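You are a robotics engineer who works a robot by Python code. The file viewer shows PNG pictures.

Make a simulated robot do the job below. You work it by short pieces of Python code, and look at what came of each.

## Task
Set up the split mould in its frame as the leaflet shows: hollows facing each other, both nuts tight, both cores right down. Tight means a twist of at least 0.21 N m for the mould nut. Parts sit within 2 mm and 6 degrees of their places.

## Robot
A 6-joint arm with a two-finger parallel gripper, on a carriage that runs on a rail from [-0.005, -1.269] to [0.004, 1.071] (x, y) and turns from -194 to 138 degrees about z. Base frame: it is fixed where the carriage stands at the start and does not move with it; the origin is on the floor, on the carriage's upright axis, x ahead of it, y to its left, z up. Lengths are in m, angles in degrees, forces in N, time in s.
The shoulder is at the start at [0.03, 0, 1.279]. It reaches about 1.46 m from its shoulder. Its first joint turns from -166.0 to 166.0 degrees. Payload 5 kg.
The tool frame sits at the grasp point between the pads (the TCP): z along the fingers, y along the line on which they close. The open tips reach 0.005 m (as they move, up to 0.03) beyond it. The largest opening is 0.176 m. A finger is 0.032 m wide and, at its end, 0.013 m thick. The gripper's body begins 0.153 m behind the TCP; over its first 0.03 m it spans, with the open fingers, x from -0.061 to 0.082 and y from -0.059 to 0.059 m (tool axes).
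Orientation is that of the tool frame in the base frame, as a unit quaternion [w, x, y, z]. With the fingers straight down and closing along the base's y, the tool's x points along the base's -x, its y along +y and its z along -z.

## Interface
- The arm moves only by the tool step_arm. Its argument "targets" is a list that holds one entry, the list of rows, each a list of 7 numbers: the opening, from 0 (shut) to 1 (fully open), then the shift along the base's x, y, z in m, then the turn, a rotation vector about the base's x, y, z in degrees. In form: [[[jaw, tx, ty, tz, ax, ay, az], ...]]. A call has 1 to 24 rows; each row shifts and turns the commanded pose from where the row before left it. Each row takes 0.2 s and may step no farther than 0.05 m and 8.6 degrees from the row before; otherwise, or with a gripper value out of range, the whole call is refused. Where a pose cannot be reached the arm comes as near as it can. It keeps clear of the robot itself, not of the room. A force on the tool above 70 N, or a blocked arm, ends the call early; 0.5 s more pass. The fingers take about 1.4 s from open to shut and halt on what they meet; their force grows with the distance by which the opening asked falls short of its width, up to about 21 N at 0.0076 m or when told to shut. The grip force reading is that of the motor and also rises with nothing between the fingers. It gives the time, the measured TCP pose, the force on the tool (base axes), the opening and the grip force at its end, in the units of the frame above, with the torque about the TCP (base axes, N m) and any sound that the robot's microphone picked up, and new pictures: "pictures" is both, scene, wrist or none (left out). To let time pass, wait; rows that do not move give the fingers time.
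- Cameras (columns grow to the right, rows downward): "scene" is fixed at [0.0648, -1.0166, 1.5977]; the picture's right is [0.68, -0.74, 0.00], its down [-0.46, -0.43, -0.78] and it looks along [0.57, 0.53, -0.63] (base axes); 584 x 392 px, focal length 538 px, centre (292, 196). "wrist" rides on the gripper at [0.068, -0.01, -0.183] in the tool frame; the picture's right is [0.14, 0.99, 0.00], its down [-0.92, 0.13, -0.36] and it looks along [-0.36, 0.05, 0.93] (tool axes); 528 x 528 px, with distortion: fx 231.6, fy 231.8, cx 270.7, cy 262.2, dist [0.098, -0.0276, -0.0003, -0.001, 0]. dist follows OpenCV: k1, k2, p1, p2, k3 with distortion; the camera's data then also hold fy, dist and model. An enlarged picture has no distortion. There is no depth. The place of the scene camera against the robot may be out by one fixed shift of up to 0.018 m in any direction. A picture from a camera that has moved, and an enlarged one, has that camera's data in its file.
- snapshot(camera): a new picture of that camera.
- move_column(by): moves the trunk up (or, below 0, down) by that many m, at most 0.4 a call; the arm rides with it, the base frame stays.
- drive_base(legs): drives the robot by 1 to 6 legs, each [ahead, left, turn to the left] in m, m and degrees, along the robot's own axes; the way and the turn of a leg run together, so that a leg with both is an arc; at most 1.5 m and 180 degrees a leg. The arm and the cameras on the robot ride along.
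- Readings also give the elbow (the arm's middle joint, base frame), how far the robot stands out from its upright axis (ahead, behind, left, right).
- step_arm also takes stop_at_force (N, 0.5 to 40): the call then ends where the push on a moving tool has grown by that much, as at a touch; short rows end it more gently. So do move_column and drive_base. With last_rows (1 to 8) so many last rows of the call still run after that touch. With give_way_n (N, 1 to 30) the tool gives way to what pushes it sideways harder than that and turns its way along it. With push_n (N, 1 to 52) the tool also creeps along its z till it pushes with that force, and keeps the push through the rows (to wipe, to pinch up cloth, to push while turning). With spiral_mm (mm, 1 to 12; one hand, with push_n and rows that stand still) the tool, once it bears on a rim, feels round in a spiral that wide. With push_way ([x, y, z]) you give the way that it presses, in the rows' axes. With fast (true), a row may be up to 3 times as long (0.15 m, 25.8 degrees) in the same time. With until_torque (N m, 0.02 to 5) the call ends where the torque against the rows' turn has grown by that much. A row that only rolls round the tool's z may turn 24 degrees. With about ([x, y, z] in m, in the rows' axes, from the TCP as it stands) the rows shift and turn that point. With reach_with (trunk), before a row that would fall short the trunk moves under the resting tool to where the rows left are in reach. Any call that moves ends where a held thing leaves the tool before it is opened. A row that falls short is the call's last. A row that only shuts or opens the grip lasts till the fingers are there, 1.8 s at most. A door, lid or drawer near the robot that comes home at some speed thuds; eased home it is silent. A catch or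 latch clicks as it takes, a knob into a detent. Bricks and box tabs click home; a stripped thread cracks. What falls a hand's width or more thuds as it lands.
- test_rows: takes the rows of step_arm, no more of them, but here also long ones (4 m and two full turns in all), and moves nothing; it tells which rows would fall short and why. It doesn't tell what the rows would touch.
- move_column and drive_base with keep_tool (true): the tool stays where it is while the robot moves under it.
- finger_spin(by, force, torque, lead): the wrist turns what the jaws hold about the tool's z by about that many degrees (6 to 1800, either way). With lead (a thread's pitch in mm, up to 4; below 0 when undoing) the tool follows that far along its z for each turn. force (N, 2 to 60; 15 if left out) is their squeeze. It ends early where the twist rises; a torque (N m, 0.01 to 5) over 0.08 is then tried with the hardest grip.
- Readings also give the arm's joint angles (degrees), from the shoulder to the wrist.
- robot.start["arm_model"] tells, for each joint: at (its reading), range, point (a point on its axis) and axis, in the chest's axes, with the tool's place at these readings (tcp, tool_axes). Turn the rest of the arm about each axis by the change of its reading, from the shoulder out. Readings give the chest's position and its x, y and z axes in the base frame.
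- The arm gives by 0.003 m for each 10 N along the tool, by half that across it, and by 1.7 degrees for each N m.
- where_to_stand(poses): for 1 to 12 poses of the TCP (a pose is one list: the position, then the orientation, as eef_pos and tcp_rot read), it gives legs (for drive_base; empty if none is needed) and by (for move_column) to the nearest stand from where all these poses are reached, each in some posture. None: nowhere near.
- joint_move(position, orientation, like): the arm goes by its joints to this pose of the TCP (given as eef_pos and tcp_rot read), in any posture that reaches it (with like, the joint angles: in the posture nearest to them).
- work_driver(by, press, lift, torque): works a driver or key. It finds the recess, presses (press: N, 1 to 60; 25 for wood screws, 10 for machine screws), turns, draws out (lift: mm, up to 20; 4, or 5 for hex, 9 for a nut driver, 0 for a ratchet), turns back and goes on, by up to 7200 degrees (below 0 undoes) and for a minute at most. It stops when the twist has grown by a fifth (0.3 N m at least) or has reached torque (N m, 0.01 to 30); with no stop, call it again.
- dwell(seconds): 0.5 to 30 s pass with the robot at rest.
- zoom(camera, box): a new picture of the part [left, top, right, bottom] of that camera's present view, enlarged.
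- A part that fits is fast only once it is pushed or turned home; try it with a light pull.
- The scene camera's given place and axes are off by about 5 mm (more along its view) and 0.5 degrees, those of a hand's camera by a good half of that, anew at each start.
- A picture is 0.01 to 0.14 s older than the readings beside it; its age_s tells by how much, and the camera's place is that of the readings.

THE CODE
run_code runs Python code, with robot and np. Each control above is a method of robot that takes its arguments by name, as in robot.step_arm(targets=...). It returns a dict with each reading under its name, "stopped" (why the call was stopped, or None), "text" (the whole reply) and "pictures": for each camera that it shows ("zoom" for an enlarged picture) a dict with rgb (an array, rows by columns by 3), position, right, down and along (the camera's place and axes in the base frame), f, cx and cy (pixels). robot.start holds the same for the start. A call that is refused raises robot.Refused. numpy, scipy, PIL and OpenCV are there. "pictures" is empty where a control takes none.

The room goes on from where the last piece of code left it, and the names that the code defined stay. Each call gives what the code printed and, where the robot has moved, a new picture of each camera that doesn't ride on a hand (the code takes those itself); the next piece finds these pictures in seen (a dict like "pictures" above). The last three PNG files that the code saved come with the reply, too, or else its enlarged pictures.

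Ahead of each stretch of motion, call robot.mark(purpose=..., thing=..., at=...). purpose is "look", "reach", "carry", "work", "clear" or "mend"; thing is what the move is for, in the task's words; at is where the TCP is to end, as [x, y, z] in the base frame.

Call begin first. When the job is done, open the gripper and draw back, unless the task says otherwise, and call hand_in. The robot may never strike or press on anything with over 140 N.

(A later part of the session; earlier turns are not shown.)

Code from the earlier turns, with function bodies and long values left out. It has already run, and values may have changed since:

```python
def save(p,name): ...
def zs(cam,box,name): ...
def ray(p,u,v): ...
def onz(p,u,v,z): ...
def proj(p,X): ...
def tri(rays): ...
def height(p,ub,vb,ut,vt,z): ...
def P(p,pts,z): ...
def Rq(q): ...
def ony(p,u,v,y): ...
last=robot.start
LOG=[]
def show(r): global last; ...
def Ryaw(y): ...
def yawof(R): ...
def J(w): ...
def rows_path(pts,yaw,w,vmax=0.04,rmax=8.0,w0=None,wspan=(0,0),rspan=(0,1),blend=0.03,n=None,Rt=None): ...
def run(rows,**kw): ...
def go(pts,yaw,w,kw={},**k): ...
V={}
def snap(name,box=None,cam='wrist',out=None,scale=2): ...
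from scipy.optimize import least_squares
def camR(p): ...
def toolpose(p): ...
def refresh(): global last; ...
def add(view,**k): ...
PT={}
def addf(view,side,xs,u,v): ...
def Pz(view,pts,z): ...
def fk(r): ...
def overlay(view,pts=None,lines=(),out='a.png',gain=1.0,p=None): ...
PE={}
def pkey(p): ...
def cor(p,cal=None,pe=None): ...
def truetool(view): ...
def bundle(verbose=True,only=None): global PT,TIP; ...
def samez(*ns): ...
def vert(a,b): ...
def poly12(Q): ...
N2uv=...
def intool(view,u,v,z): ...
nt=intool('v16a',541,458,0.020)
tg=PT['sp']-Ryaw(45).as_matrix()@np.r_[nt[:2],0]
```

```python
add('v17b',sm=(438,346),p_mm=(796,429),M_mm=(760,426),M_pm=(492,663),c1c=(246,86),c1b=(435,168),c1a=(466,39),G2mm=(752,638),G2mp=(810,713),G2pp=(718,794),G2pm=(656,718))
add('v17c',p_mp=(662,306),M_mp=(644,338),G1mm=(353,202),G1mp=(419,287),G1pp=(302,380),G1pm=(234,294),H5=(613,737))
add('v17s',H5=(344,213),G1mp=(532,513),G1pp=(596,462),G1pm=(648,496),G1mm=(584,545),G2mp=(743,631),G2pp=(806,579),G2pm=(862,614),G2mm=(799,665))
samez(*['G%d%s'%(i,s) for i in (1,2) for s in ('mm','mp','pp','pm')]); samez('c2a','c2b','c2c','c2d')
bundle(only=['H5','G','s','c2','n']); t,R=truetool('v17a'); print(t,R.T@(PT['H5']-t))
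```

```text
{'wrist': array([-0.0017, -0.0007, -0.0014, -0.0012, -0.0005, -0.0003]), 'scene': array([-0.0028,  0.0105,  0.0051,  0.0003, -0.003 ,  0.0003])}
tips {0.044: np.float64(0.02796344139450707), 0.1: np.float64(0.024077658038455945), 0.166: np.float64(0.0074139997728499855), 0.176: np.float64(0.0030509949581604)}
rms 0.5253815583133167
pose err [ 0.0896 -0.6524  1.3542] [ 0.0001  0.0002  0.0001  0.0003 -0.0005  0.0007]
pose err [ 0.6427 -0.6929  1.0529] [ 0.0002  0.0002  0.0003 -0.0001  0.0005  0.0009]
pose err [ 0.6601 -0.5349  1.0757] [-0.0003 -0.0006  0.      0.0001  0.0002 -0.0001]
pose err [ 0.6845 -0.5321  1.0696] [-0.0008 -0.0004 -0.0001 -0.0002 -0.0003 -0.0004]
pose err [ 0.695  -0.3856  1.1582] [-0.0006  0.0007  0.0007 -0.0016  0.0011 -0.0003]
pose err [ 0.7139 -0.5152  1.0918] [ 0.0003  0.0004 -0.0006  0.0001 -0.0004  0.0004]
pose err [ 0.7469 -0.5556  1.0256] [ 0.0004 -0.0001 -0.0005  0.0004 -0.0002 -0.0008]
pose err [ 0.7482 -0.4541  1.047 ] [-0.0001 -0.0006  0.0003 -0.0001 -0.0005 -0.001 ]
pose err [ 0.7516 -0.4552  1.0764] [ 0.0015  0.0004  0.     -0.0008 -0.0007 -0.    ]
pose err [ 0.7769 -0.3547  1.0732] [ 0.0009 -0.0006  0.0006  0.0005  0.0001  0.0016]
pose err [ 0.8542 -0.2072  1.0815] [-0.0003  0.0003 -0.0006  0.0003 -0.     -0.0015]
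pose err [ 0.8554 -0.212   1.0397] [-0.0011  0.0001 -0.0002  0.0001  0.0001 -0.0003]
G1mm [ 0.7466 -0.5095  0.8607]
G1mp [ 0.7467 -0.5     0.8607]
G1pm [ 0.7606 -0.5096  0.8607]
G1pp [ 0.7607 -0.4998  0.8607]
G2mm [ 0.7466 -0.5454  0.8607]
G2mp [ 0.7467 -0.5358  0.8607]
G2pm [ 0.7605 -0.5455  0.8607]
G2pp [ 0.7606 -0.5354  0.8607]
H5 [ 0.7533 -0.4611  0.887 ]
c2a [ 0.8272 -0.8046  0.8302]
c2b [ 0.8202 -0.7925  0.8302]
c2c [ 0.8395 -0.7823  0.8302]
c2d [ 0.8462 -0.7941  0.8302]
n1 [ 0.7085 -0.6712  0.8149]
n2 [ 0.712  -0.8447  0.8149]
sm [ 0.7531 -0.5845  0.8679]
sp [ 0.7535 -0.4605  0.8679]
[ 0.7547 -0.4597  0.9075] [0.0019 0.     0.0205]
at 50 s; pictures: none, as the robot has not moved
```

```python
rows=[[0,0.0002,0.0005,-0.001,0,0,0]]+[[0,0,0,-0.0012,0,0,0]]*7
r=run(rows,stop_at_force=4)
refresh()
snap('v18c',[215,180,315,280],out='a.png')
snap('v18s',[300,175,375,225],cam='scene',out='b.png')
```

```text
t 51.6 pos [ 0.7551 -0.4588  0.9013] yaw 45.28 z-axis [-0.0018 -0.0008 -1.    ] F [0.5, -0.7, 0.3] T [-0.04, 0.04, 0.0] w 0.0277 ff 21.1 stopped stopped in row 7: the force on the tool changed by as much as was asked; the commanded pose now lies on the row's line, as far along as the tool got
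   ["joints allow a turn about the tool's z of: [230.0, -110.0]", "stopped in row 7: the force on the tool changed by as much as was asked; the commanded pose now lies on the row's line, as far along as the tool got"]
rest pos [ 0.7546 -0.4581  0.9003] yaw 45.30 z [ 0.     -0.0029 -1.    ]
at 52 s; pictures: scene, a.png, b.png
```

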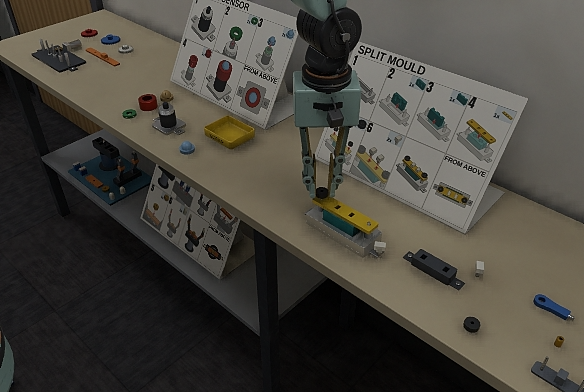

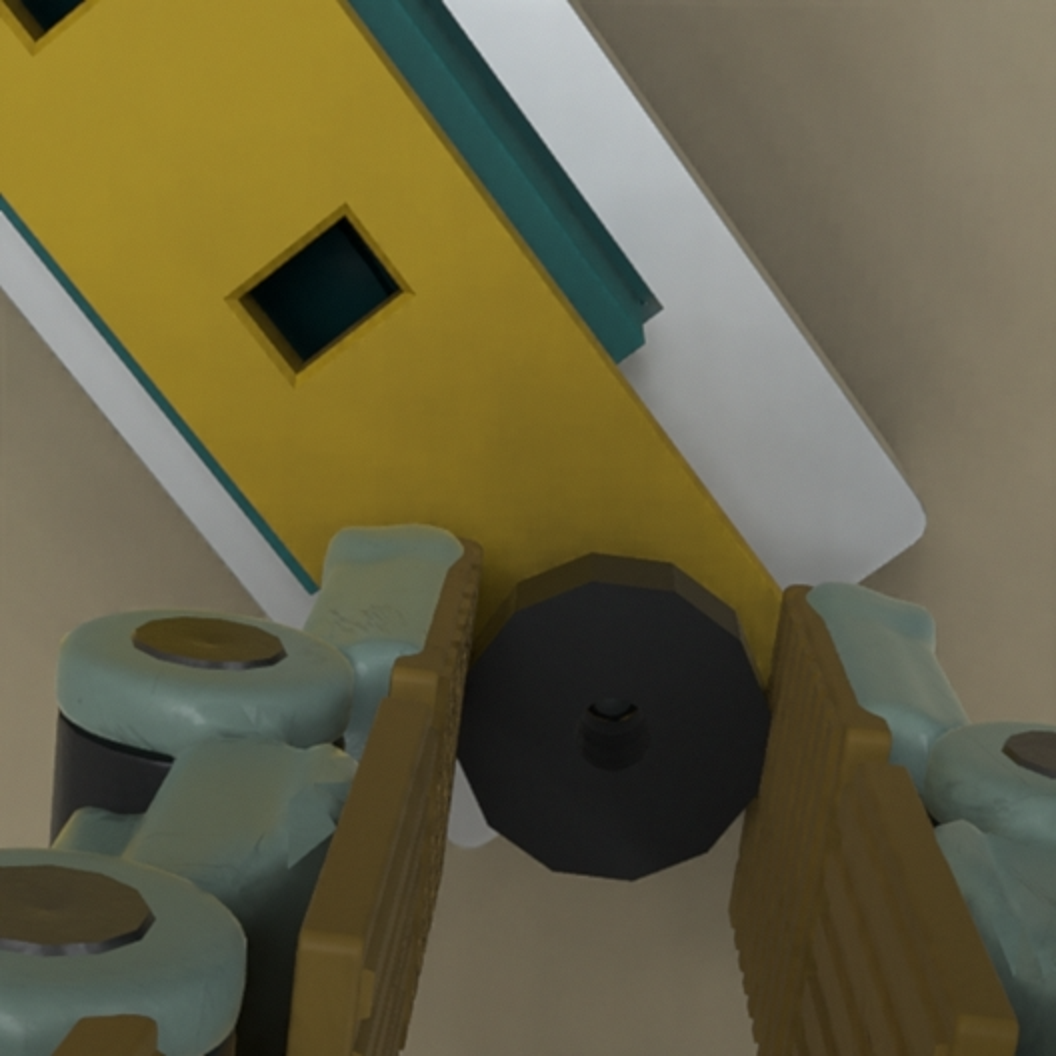

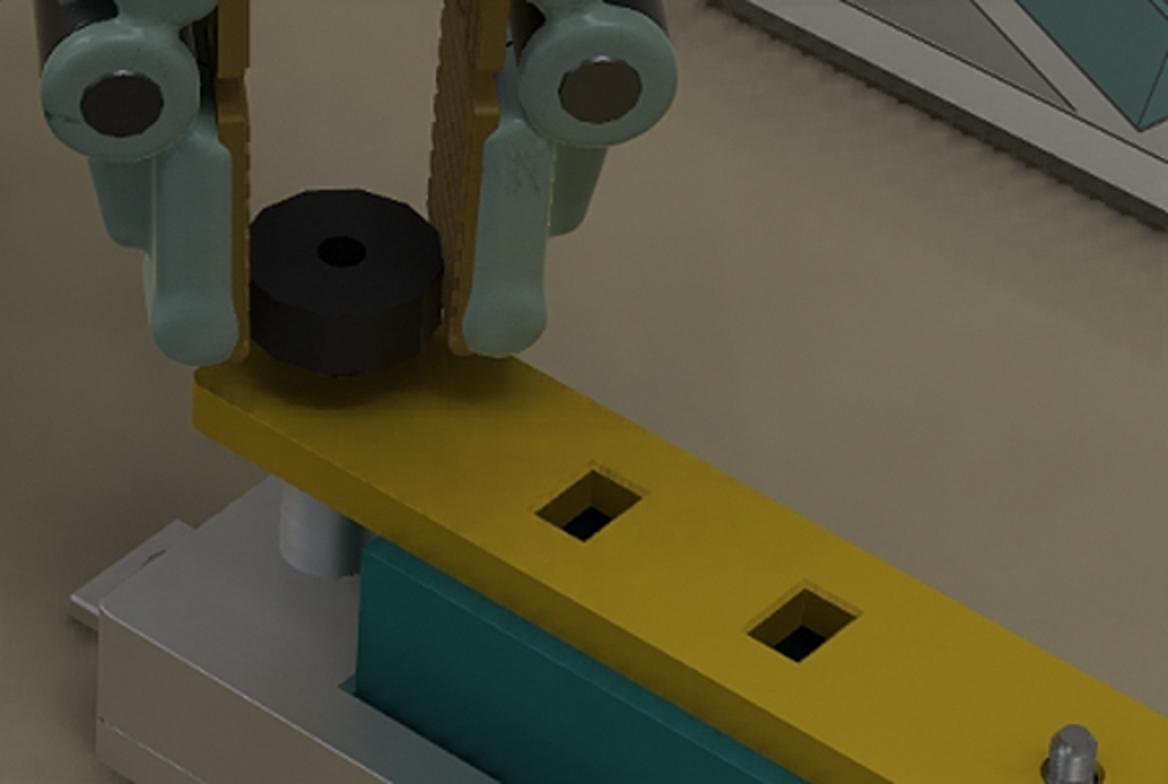

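```python
def resect(view,**k):
    p=V[view]; key=pkey(p); X=np.array([PT[n] for n in k]); uv=np.array(list(k.values()))/2
    f=lambda e: np.r_[((proj(cor(p,None,{key:e}),X)-uv)/0.6).ravel(),e[:3]/0.0007,e[3:]/0.001]
    s=least_squares(f,np.zeros(6),x_scale=0.001); PE[key]=s.x; print('resect',s.x,'max res',np.abs(s.fun[:-6]).max()); return truetool(view)
def tri2(*a): return tri([ray(cor(V[v]),u/2,w/2) for v,u,w in a])
t,R=resect('v18c',p_mp=(663,308),M_mp=(645,343),G1mm=(346,203),G1mp=(414,292),G1pp=(294,386),G1pm=(224,298))
X,e=tri2(('v18c',613,734),('v18s',341,251)); print(X,e,t,R.T@(X-t))
```

```text
resect [ 0.0005 -0.0011  0.0004  0.0003 -0.     -0.0001] max res 1.3816116089067996
[ 0.7535 -0.4607  0.8802] [np.float64(0.000174396352001116), np.float64(0.00017439635200127917)] [ 0.7551 -0.4591  0.9008] [0.0022 0.0001 0.0206]
at 52 s; pictures: none, as the robot has not moved
```

```python
robot.mark(purpose='work',thing='first mould nut',at=[0.7535,-0.4605,0.896])
ab=[float(x) for x in (X-t)*[1,1,0]]
try:
    r=run([[0,0,0,0,0,0,-15]]+[[0,0,0,0,0,0,-20]]*9+[[0,0,0,0,0,0,-15]],about=ab,push_n=3,until_torque=0.2)
except robot.Refused as ex:
    print('refused',ex)
refresh()
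snap('v19a',[170,150,370,350],out='a.png')
snap('v19s',[300,175,375,225],cam='scene',out='b.png')
```

```text
t 55.5 pos [ 0.7521 -0.4604  0.9006] yaw -164.94 z-axis [ 0.0085 -0.0029 -1.    ] F [2.8, 0.2, 2.3] T [-0.05, -0.11, 0.03] w 0.0277 ff 21.2 stopped None
   ["joints allow a turn about the tool's z of: [20.0, -320.0]"]
rest pos [ 0.7502 -0.4618  0.9004] yaw -164.87 z [ 0.0074 -0.0026 -1.    ]
at 56 s; pictures: scene, a.png, b.png
```

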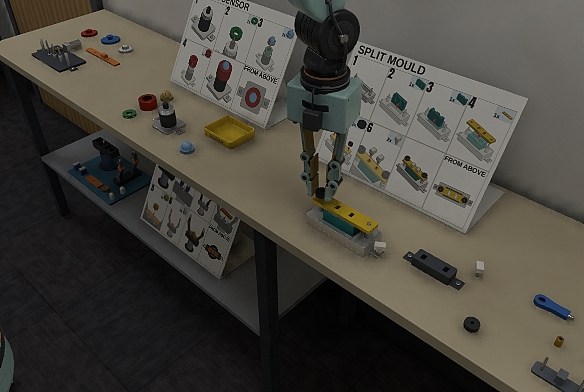

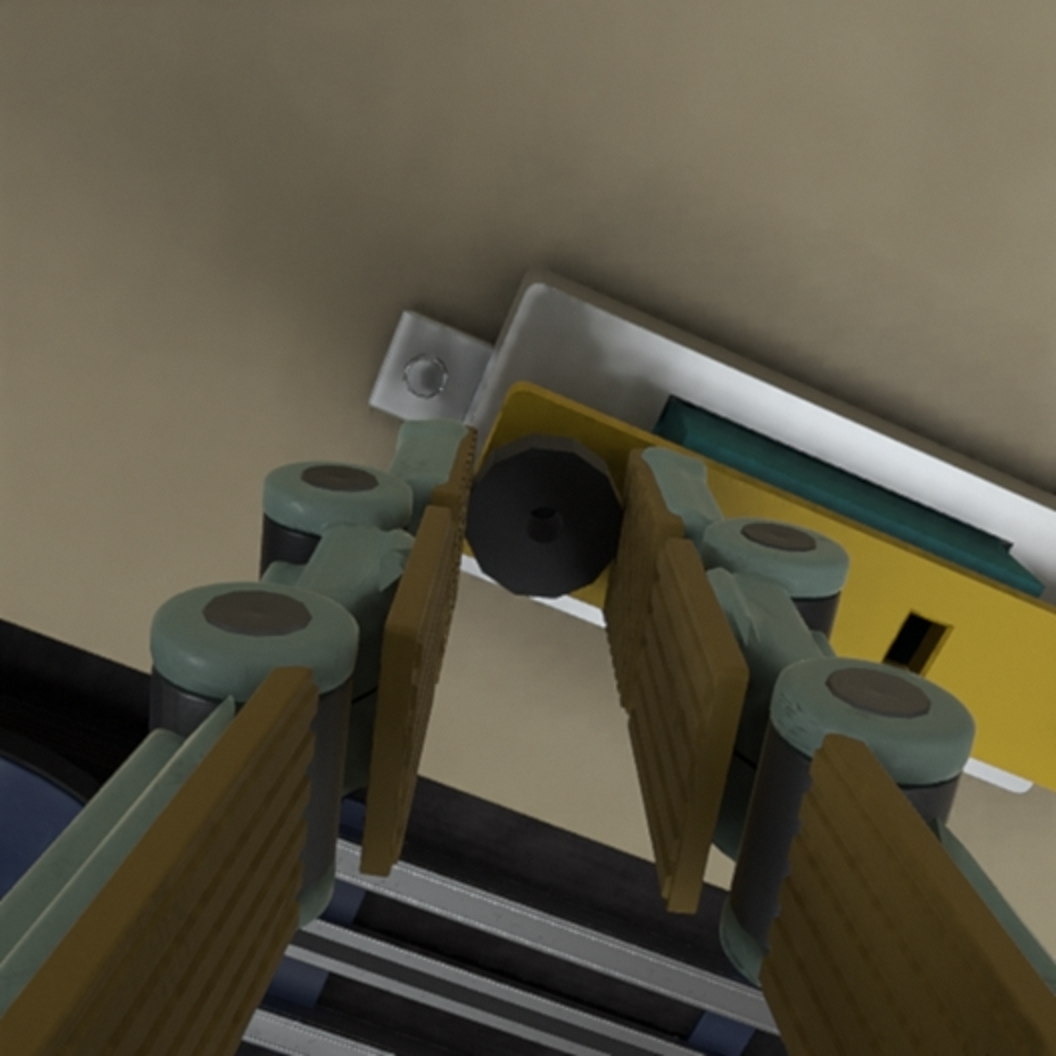

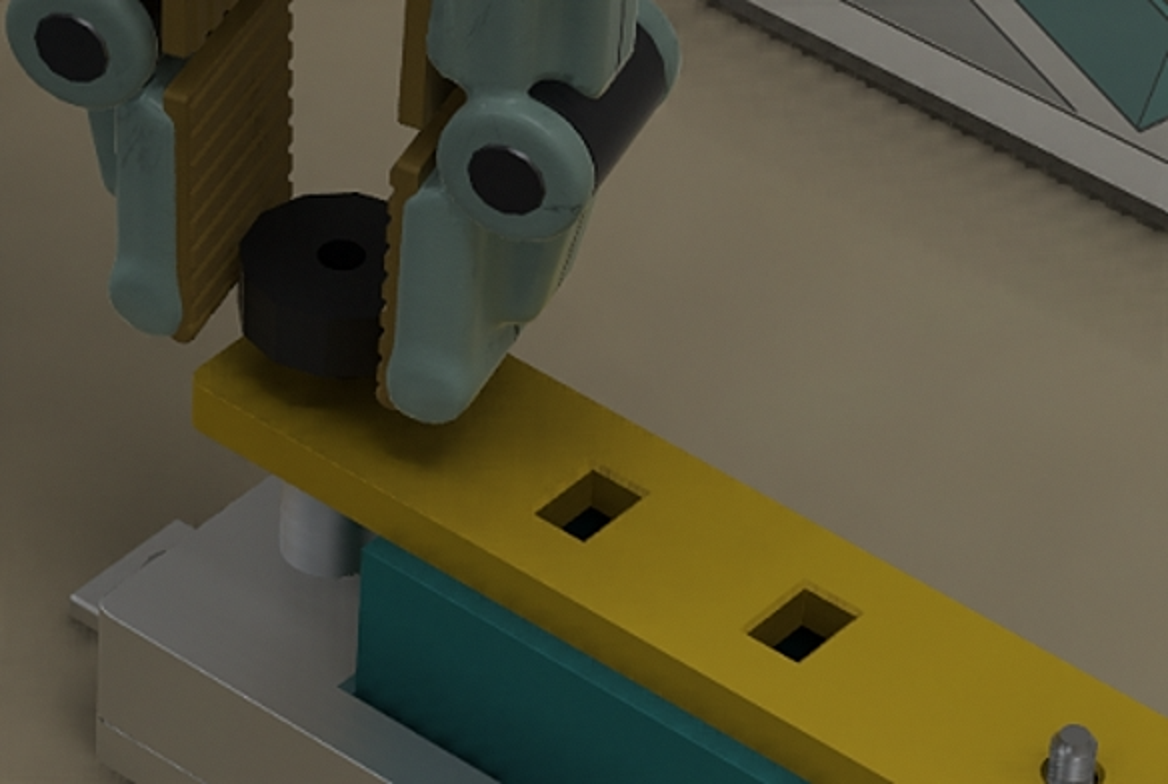

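```python
wo=J(0.037)
run([[wo,0,0,0,0,0,0]])
rows=[[wo,0.0023,0.0005,0.0003,0,0,8]]+[[wo,0,0,0,0,0,23.2]]*12+[[wo,0,0,0,0,0,13.6]]
r=run(rows)
refresh()
snap('v20a',[195,160,365,330],out='a.png')
snap('v20s',[300,175,375,225],cam='scene',out='b.png')
```

```text
t 56.2 pos [ 0.7503 -0.46    0.8985] yaw -164.94 z-axis [ 0.0037  0.0025 -1.    ] F [-0.7, -0.4, 0.7] T [0.01, 0.02, 0.03] w 0.0365 ff 0.1 stopped None
   ['mean force: [0.62, -0.69, 1.04]', "joints allow a turn about the tool's z of: [20.0, -320.0]"]
t 60.2 pos [ 0.7519 -0.4581  0.8995] yaw 135.59 z-axis [-0.0015 -0.0037 -1.    ] F [-0.5, 0.1, 0.2] T [-0.04, 0.01, 0.0] w 0.0365 ff 0.1 stopped None
   ["joints allow a turn about the tool's z of: [320.0, -20.0]"]
rest pos [ 0.7529 -0.4584  0.8989] yaw 135.72 z [ 0.0011 -0.0025 -1.    ]
at 60 s; pictures: scene, a.png, b.png
```

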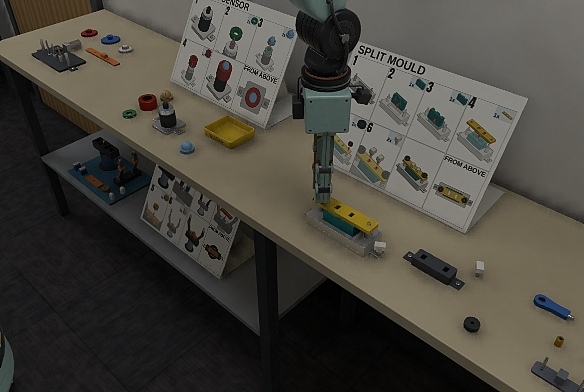

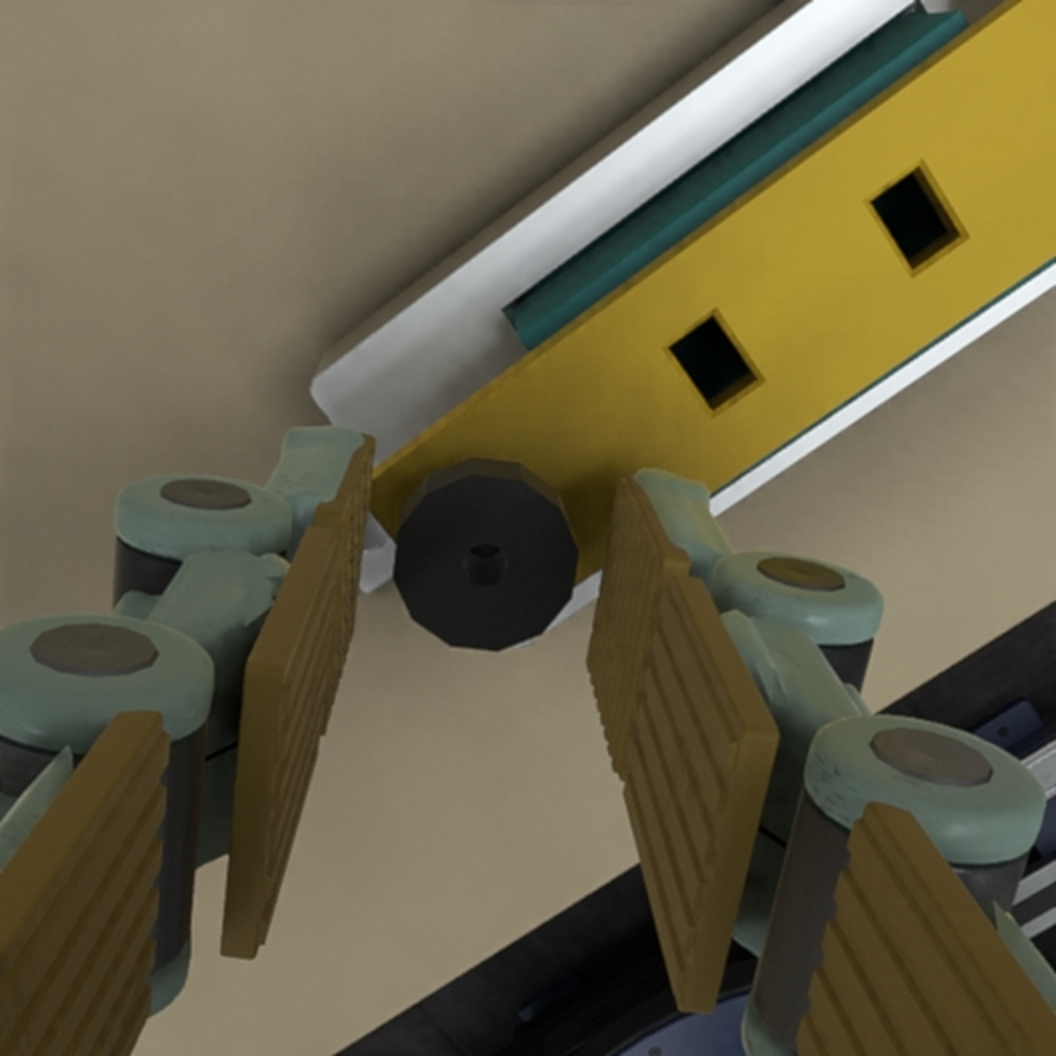

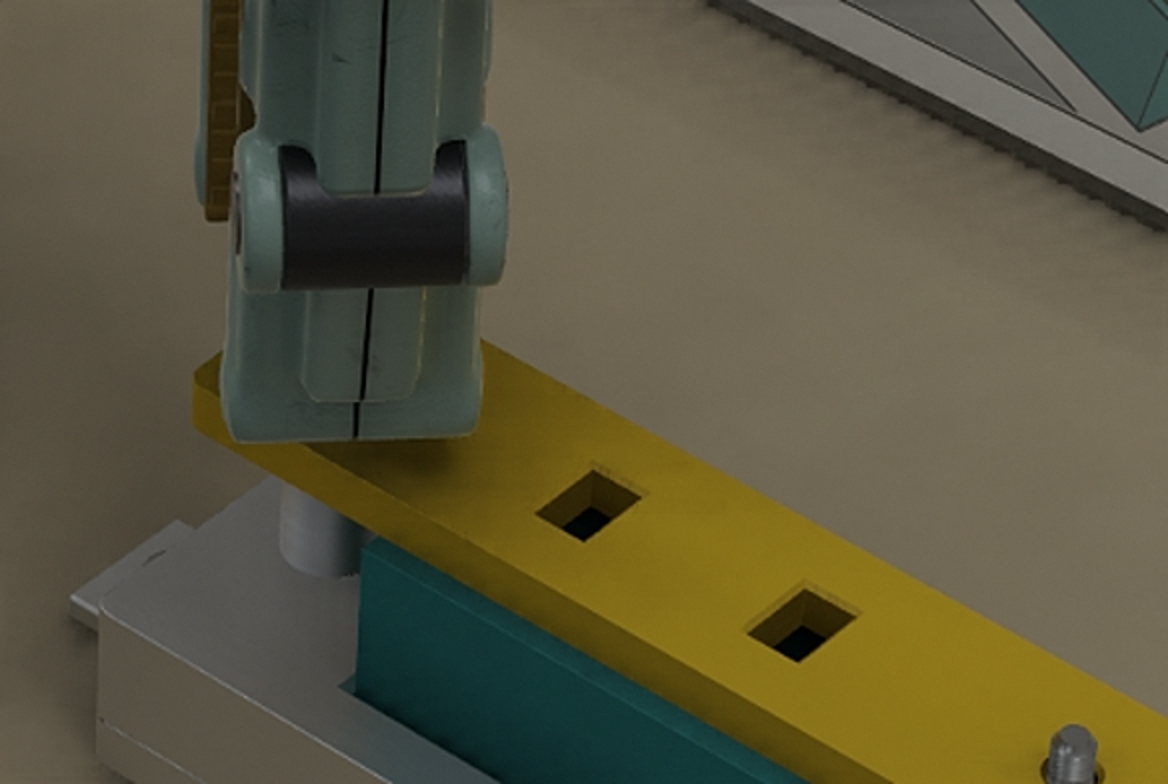

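```python
t,R=resect('v20a',p_pp=(501,310),G1pm=(717,308),G1mm=(767,380),G1mp=(712,417),G1pp=(661,347),G2pm=(921,159),G2mm=(970,237),G2mp=(912,278),G2pp=(864,201))
print(t,R[:,2],PT['sp']-t); print(intool('v20a',485,564,t[2]-0.8795))
```

```text
resect [-0.0002 -0.0017  0.0001 -0.0004 -0.0001 -0.0007] max res 1.698883487413762
[ 0.7527 -0.4601  0.8991] [ 0.0011 -0.0028 -1.    ] [ 0.0008 -0.0004 -0.0312]
[ 0.0011 -0.0001  0.0196]
at 60 s; pictures: none, as the robot has not moved
```

```python
run([[0,0.0007,-0.0004,0,0,0,-0.4],[0,0,0,0,0,0,0]])
r=show(robot.finger_spin(by=1800,lead=1.0,torque=0.3,force=15))
refresh()
snap('v21a',[195,160,365,330],out='a.png')
snap('v21s',[300,175,375,225],cam='scene',out='b.png')
```

```text
t 60.7 pos [ 0.7541 -0.4616  0.8993] yaw 134.97 z-axis [-0.0015 -0.0037 -1.    ] F [-1.6, -0.8, -0.4] T [-0.09, 0.04, 0.01] w 0.0277 ff 20.6 stopped None
   ["joints allow a turn about the tool's z of: [320.0, -20.0]"]
t 123.7 pos [ 0.753  -0.4602  0.8972] yaw 43.54 z-axis [ 0.0071  0.0093 -0.9999] F [-0.5, -0.2, -0.6] T [0.0, -0.03, 0.01] w 0.0428 ff 0.1 stopped the twist at the wrist rose to the torque asked for
   ['mean force: [0.08, -0.09, -0.41]', 'fingers rolled: 1282.0', 'strokes: 10', 'stopped: the twist at the wrist rose to the torque asked for']
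rest pos [ 0.7546 -0.4606  0.897 ] yaw 43.52 z [ 0.01    0.0081 -0.9999]
at 124 s; pictures: scene, a.png, b.png
```

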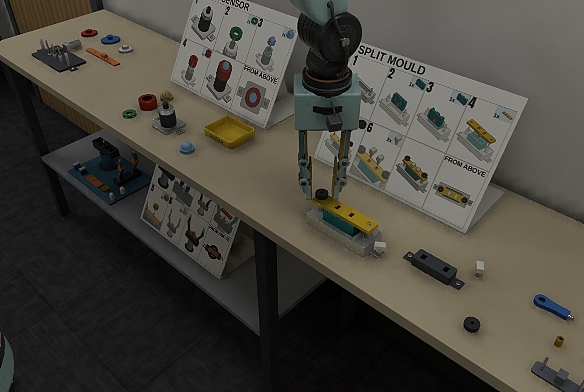

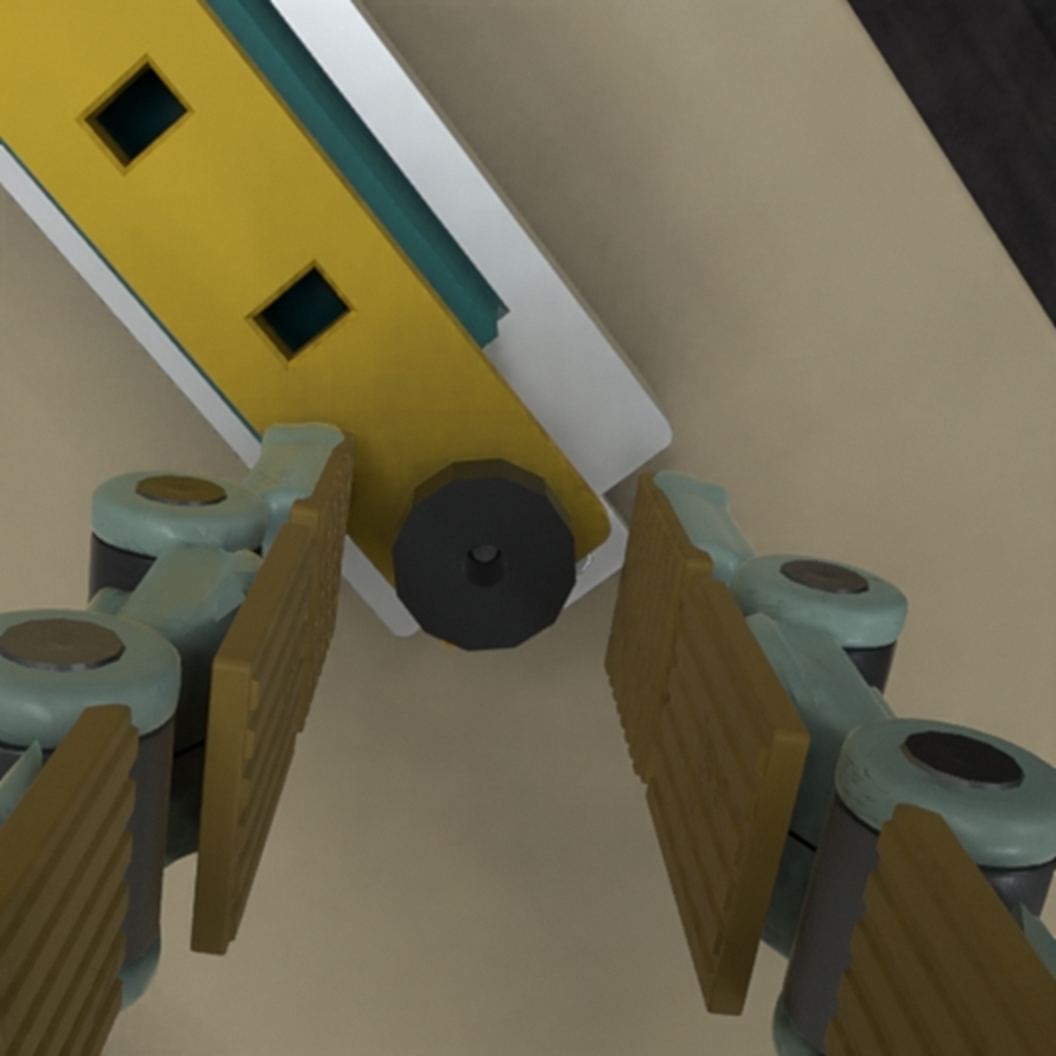

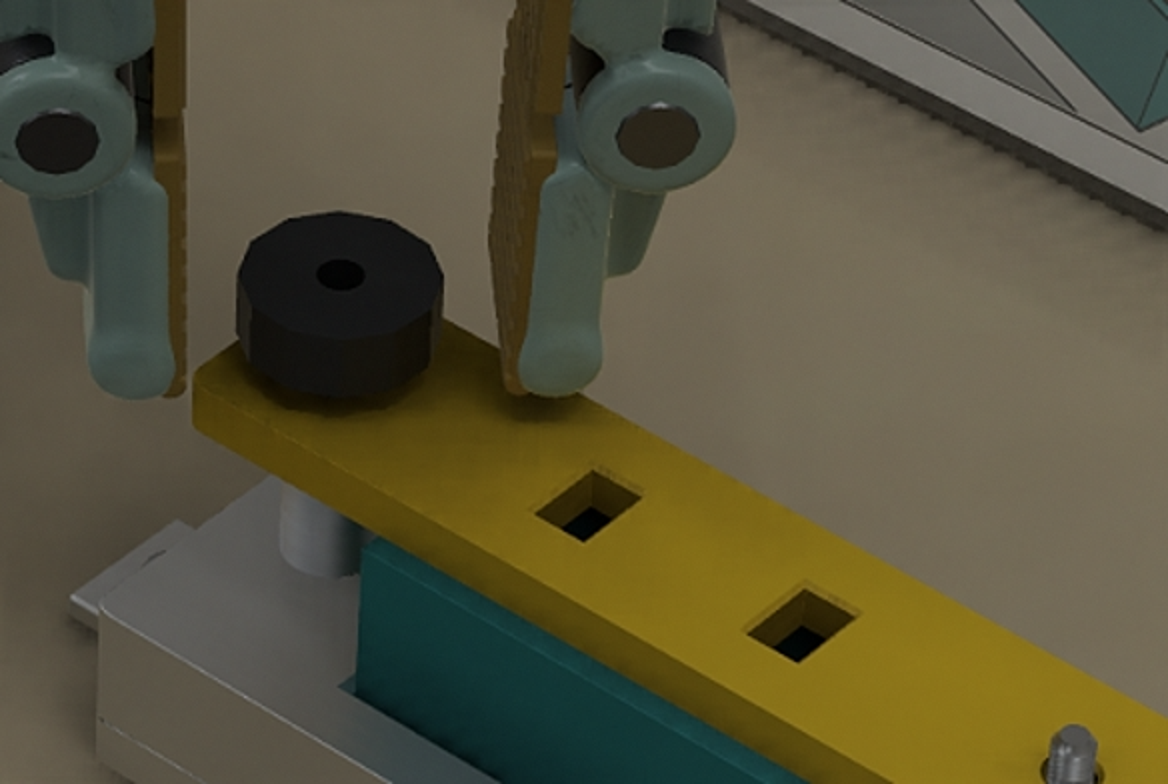

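```python
t,R=resect('v21a',p_mp=(511,311),M_mp=(498,336),G1mm=(315,259),G1mp=(357,310),G1pp=(288,368),G1pm=(245,317),G2mm=(148,54),G2mp=(195,110),G2pp=(126,175),G2pm=(77,118))
print(tri2(('v21a',485,565),('v21s',340,274)))
print(LOG[-1]['text'])
c2,rad,a=poly12(Pz('v15b',N2uv,PT['n2'][2])); print(c2,rad,a)
```

```text
resect [-0.0008  0.0002 -0.     -0.0001  0.      0.0004] max res 1.1964414939786632
(array([ 0.7535, -0.4606,  0.8761]), [np.float64(0.00014205707849898657), np.float64(0.00014205707849896429)])
t: 123.7
eef_pos: [0.753, -0.4602, 0.8972]
tcp_rot: [0.005, -0.371, 0.929, 0.003]
wrist_force: [-0.5, -0.2, -0.6]
mean force: [0.08, -0.09, -0.41]
wrist_torque: [0.0, -0.03, 0.01]
gripper_width: 0.0428
finger_force: 0.1
joint angles: [18.2, 51.6, 0.0, 105.8, 1.8, 22.3, -63.4]
elbow: [0.5388, -0.3934, 1.646]
trunk travel left (down, up): [-0.246, 0.104]
robot x, y, heading: [0.001, -0.2244, -0.1]
stands out: [0.822, 0.247, 1.528, 1.273]
chest position: [-0.0013, -0.2268, 1.278]
chest axes: [[1.0, 0.0, 0.0], [0.0, 1.0, 0.0], [0.0, 0.0, 1.0]]
fingers rolled: 1282.0
strokes: 10
stopped: the twist at the wrist rose to the torque asked for
[ 0.7121 -0.8446  0.8149] 0.01405447526881298 -13.308864566607197
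at 124 s; pictures: none, as the robot has not moved
```

```python
robot.mark(purpose='reach',thing='second mould nut',at=[c2[0],c2[1],0.835])
r=go([[0.7545,-0.4606,0.935],[c2[0],c2[1],0.935],[c2[0],c2[1],0.865]],31.7,0.0428,rspan=(0.15,0.85),vmax=0.045,blend=0.02)
refresh()
snap('v22a',[200,185,360,345],out='a.png')
snap('v22s',[440,300,500,340],cam='scene',out='b.png')
```

```text
t 126.6 pos [ 0.713 -0.844  0.863] yaw 32.05 z-axis [-0.0049  0.0027 -1.    ] F [0.1, -0.2, -0.2] T [0.0, -0.02, 0.0] w 0.0428 ff 0.1 stopped None
   ["joints allow a turn about the tool's z of: [240.0, -90.0]"]
rest pos [ 0.7115 -0.8446  0.8628] yaw 32.14 z [-0.0042  0.0042 -1.    ]
at 127 s; pictures: scene, a.png, b.png
```

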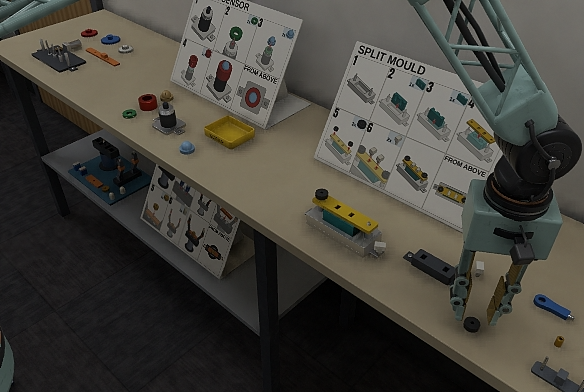

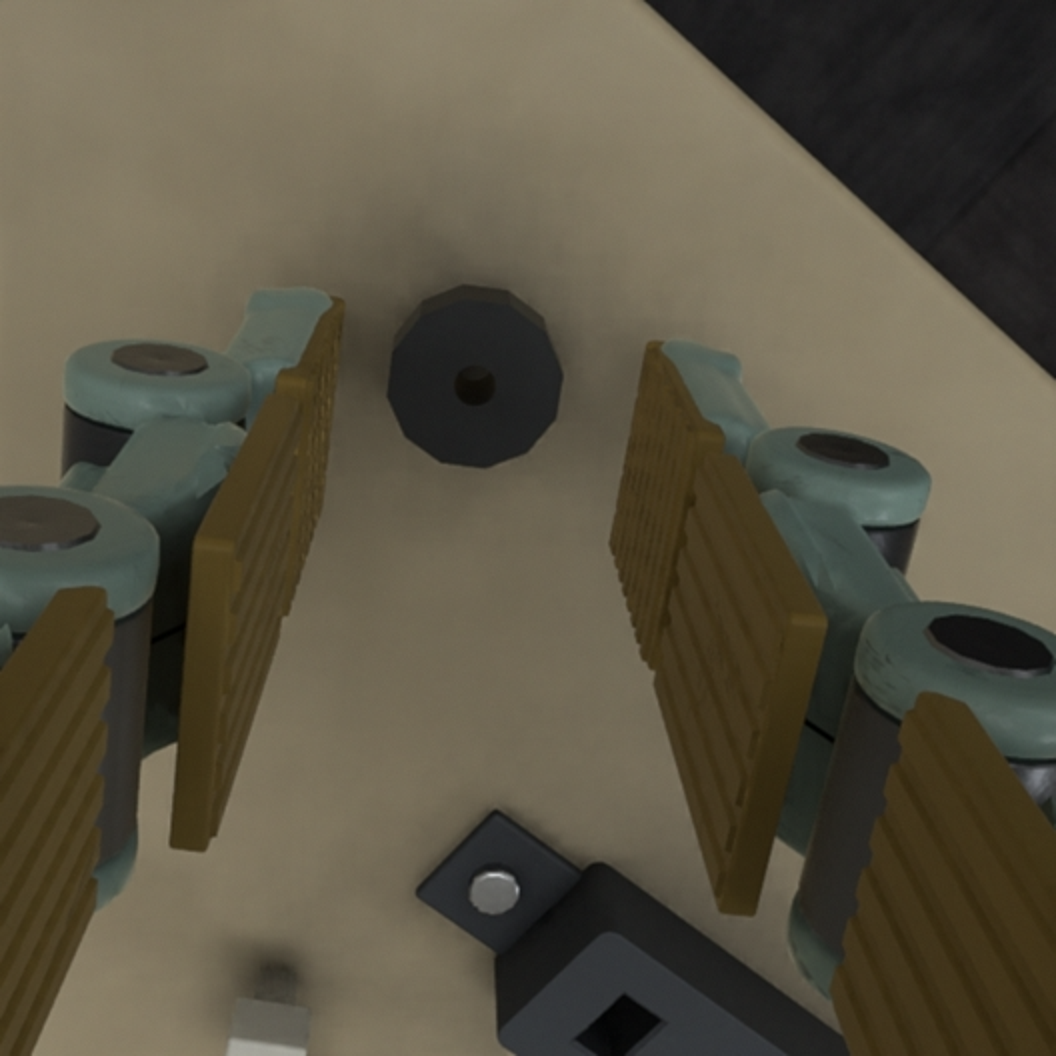

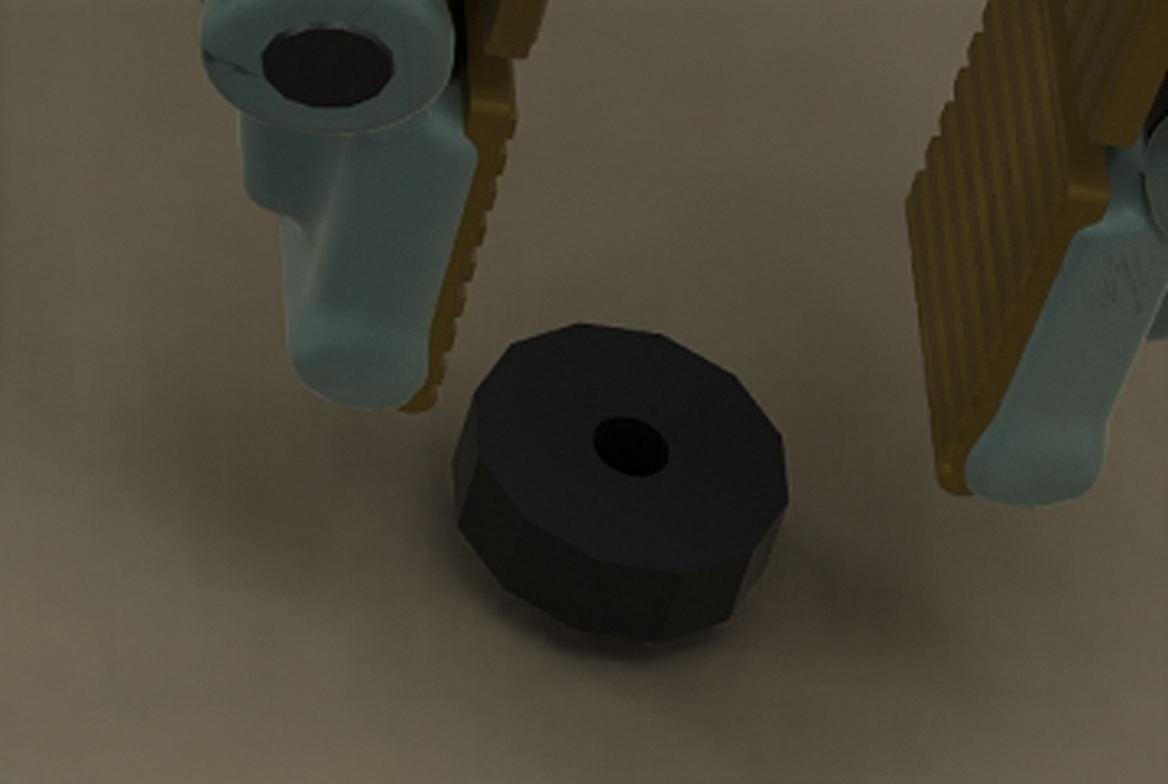

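```python
t,R=resect('v22a',n2=(475,385),hs2=(494,892))
d=PT['n2']-t; print(t,d)
assert np.abs(d[:2]).max()<0.004
r=go([last['eef_pos']+np.array([d[0],d[1]*0.8,0.8345-t[2]])],31.8,0.038,vmax=0.016)
r=run([[0,0,0,0,0,0,0]])
refresh()
snap('v23a',[228,212,316,300],out='a.png')
```

```text
resect [ 0.0003  0.0003  0.0008  0.0002 -0.0002 -0.0002] max res 0.8944902541768822
[ 0.7118 -0.8443  0.8636] [ 0.0002 -0.0004 -0.0487]
t 127.5 pos [ 0.7122 -0.8448  0.835 ] yaw 31.69 z-axis [ 0.0019  0.0005 -1.    ] F [-0.3, -0.1, 0.0] T [-0.03, -0.06, 0.05] w 0.0376 ff 0.0 stopped None
   ["joints allow a turn about the tool's z of: [240.0, -100.0]"]
t 128.2 pos [ 0.7124 -0.8448  0.8345] yaw 31.69 z-axis [ 0.0025 -0.0014 -1.    ] F [-0.2, -0.6, 0.0] T [-0.01, 0.01, 0.0] w 0.0279 ff 20.2 stopped None
   ['mean force: [0.09, -0.3, 0.13]', "joints allow a turn about the tool's z of: [240.0, -100.0]"]
rest pos [ 0.7118 -0.8457  0.835 ] yaw 31.85 z [ 0.0047 -0.0045 -1.    ]
at 128 s; pictures: scene, a.png
```

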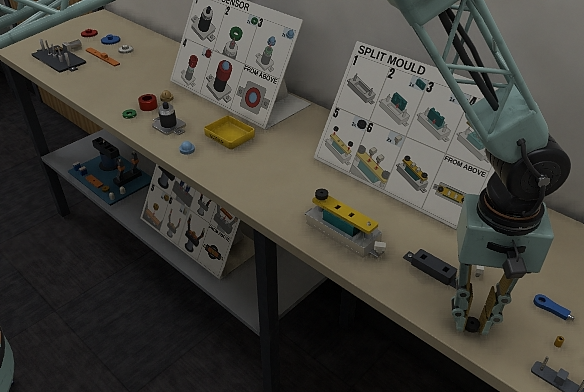

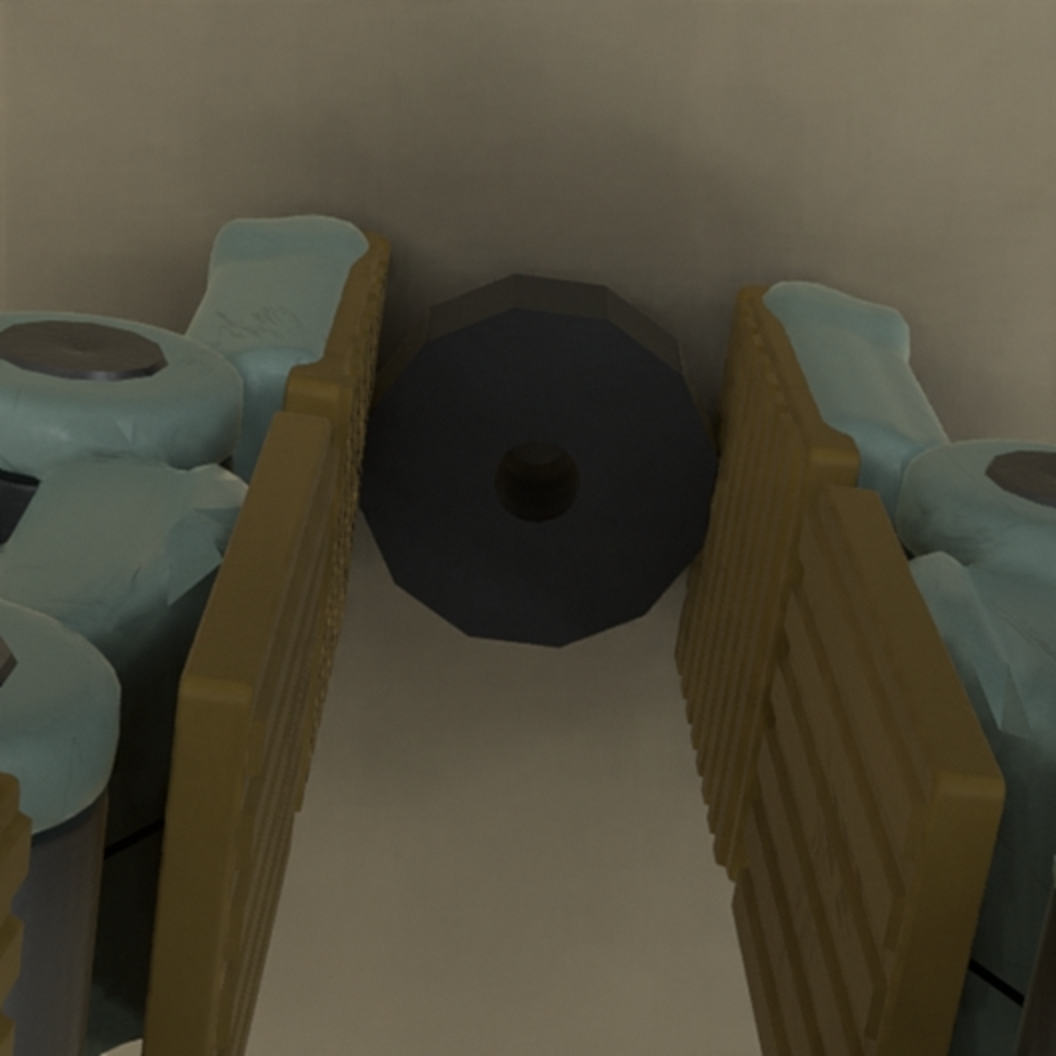

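```python
nt=intool('v23a',537,482,0.020); print(nt)
tg=PT['sm']-Ryaw(45).as_matrix()@np.r_[nt[:2],0]
robot.mark(purpose='carry',thing='second mould nut',at=[tg[0],tg[1],0.9])
r=go([[0.712,-0.845,0.925],[tg[0],tg[1]-0.0005,0.925],[tg[0],tg[1]-0.0005,0.9075]],45,0,vmax=0.04,blend=0.03,rspan=(0.2,0.85))
refresh()
snap('v24a',[170,160,370,360],out='a.png')
snap('v24s',[330,195,405,245],cam='scene',out='b.png')
```

```text
[ 0.0001 -0.0001  0.02  ]
t 130.8 pos [ 0.752  -0.582   0.9084] yaw 44.67 z-axis [-0.0093  0.007  -0.9999] F [0.1, -0.4, -0.7] T [0.04, 0.0, 0.01] w 0.0279 ff 20.6 stopped None
   ["joints allow a turn about the tool's z of: [240.0, -100.0]"]
rest pos [ 0.7526 -0.5822  0.9081] yaw 44.90 z [-0.0085  0.0056 -0.9999]
at 131 s; pictures: scene, a.png, b.png
```

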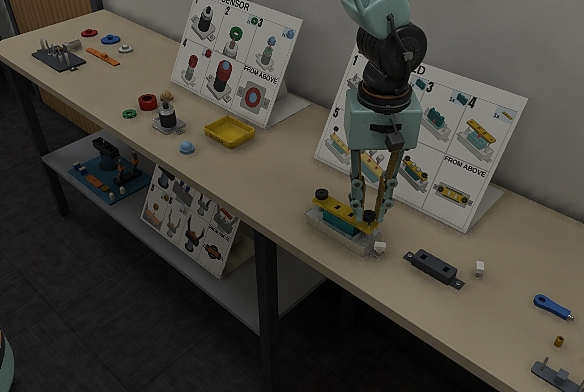

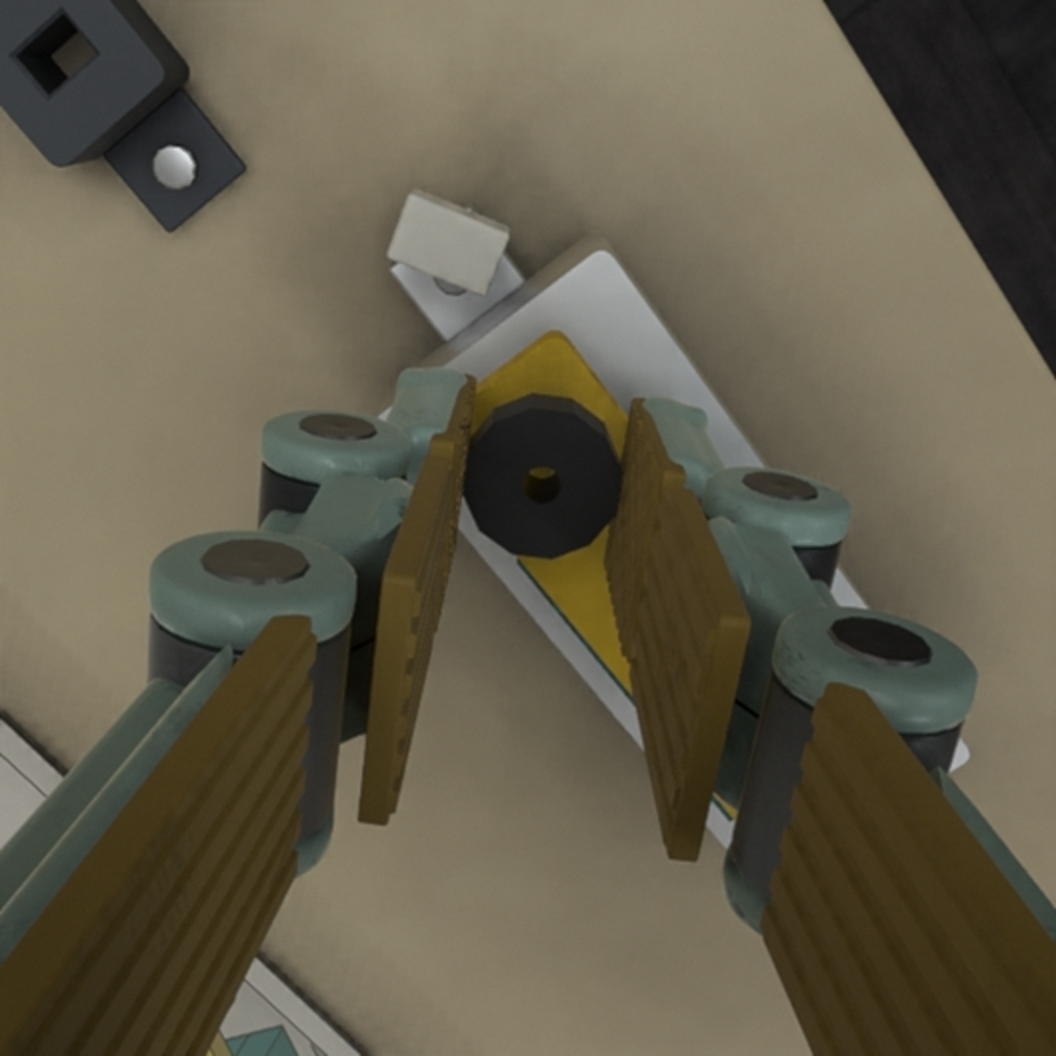

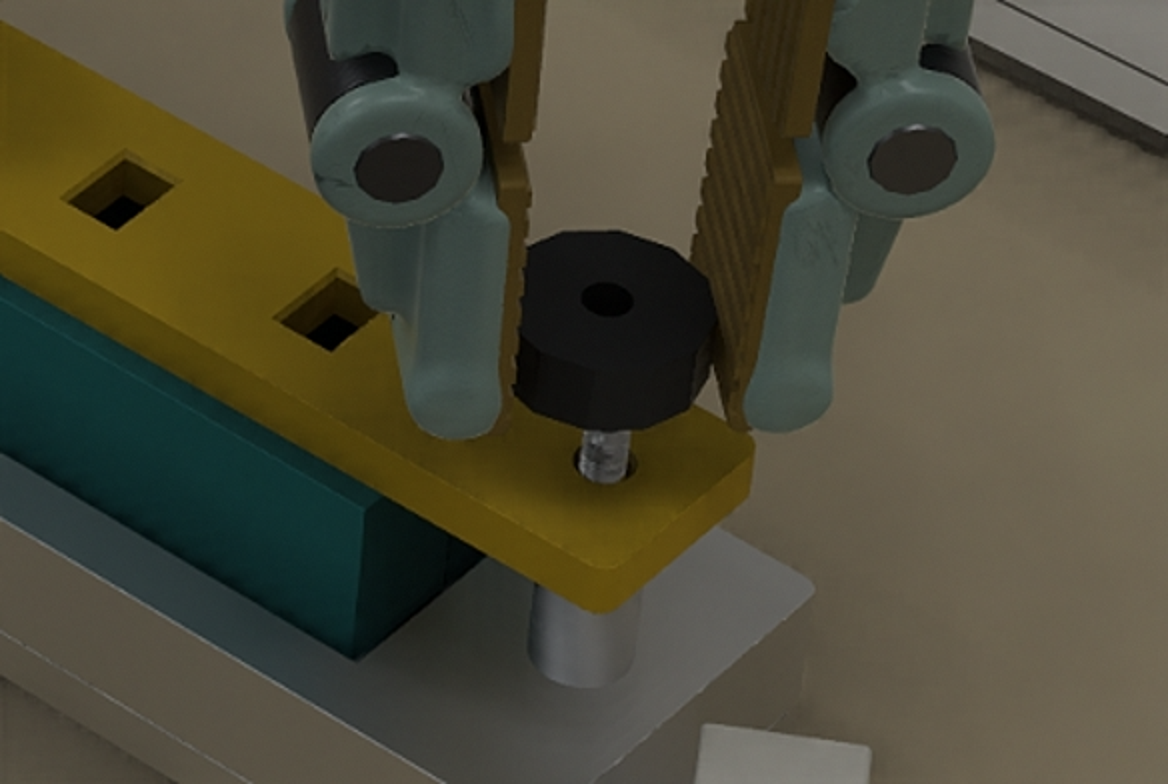

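```python
t,R=resect('v24a',hs=(175,167),c1d=(411,193),c1a=(509,234),c1b=(485,295),c1c=(387,256),M_pm=(515,563))
X,e=tri2(('v24a',542,485),('v24s',607,299)); print(X,e,t,R.T@(X-t),R[:,2]); print(PT['sm']-(X+R[:,2]*0.015))
```

```text
resect [-0.0002 -0.0004  0.0003 -0.0003 -0.0001  0.0004] max res 1.7378626487951958
[ 0.7521 -0.5828  0.8886] [np.float64(2.536862931750177e-05), np.float64(2.5368629317577256e-05)] [ 0.7524 -0.5825  0.9084] [ 0.0003 -0.0001  0.0198] [-0.0084  0.0053 -1.    ]
[ 0.0011 -0.0018 -0.0058]
at 131 s; pictures: none, as the robot has not moved
```

```python
r=run([[0,0.0005,-0.0007,-0.002,-0.1,-0.15,0],[0,0.0004,-0.0005,-0.002,-0.1,-0.15,0]],stop_at_force=4)
refresh()
snap('v25a',[170,160,370,360],out='a.png')
snap('v25s',[330,195,405,245],cam='scene',out='b.png')
```

```text
t 131.7 pos [ 0.7515 -0.5833  0.9054] yaw 44.67 z-axis [-0.0018 -0.0008 -1.    ] F [0.8, -0.2, 0.5] T [-0.04, -0.03, -0.01] w 0.0279 ff 20.7 stopped None
   ["joints allow a turn about the tool's z of: [240.0, -100.0]"]
rest pos [ 0.7513 -0.5833  0.9042] yaw 44.78 z [ 0.0008 -0.0013 -1.    ]
at 132 s; pictures: scene, a.png, b.png
```

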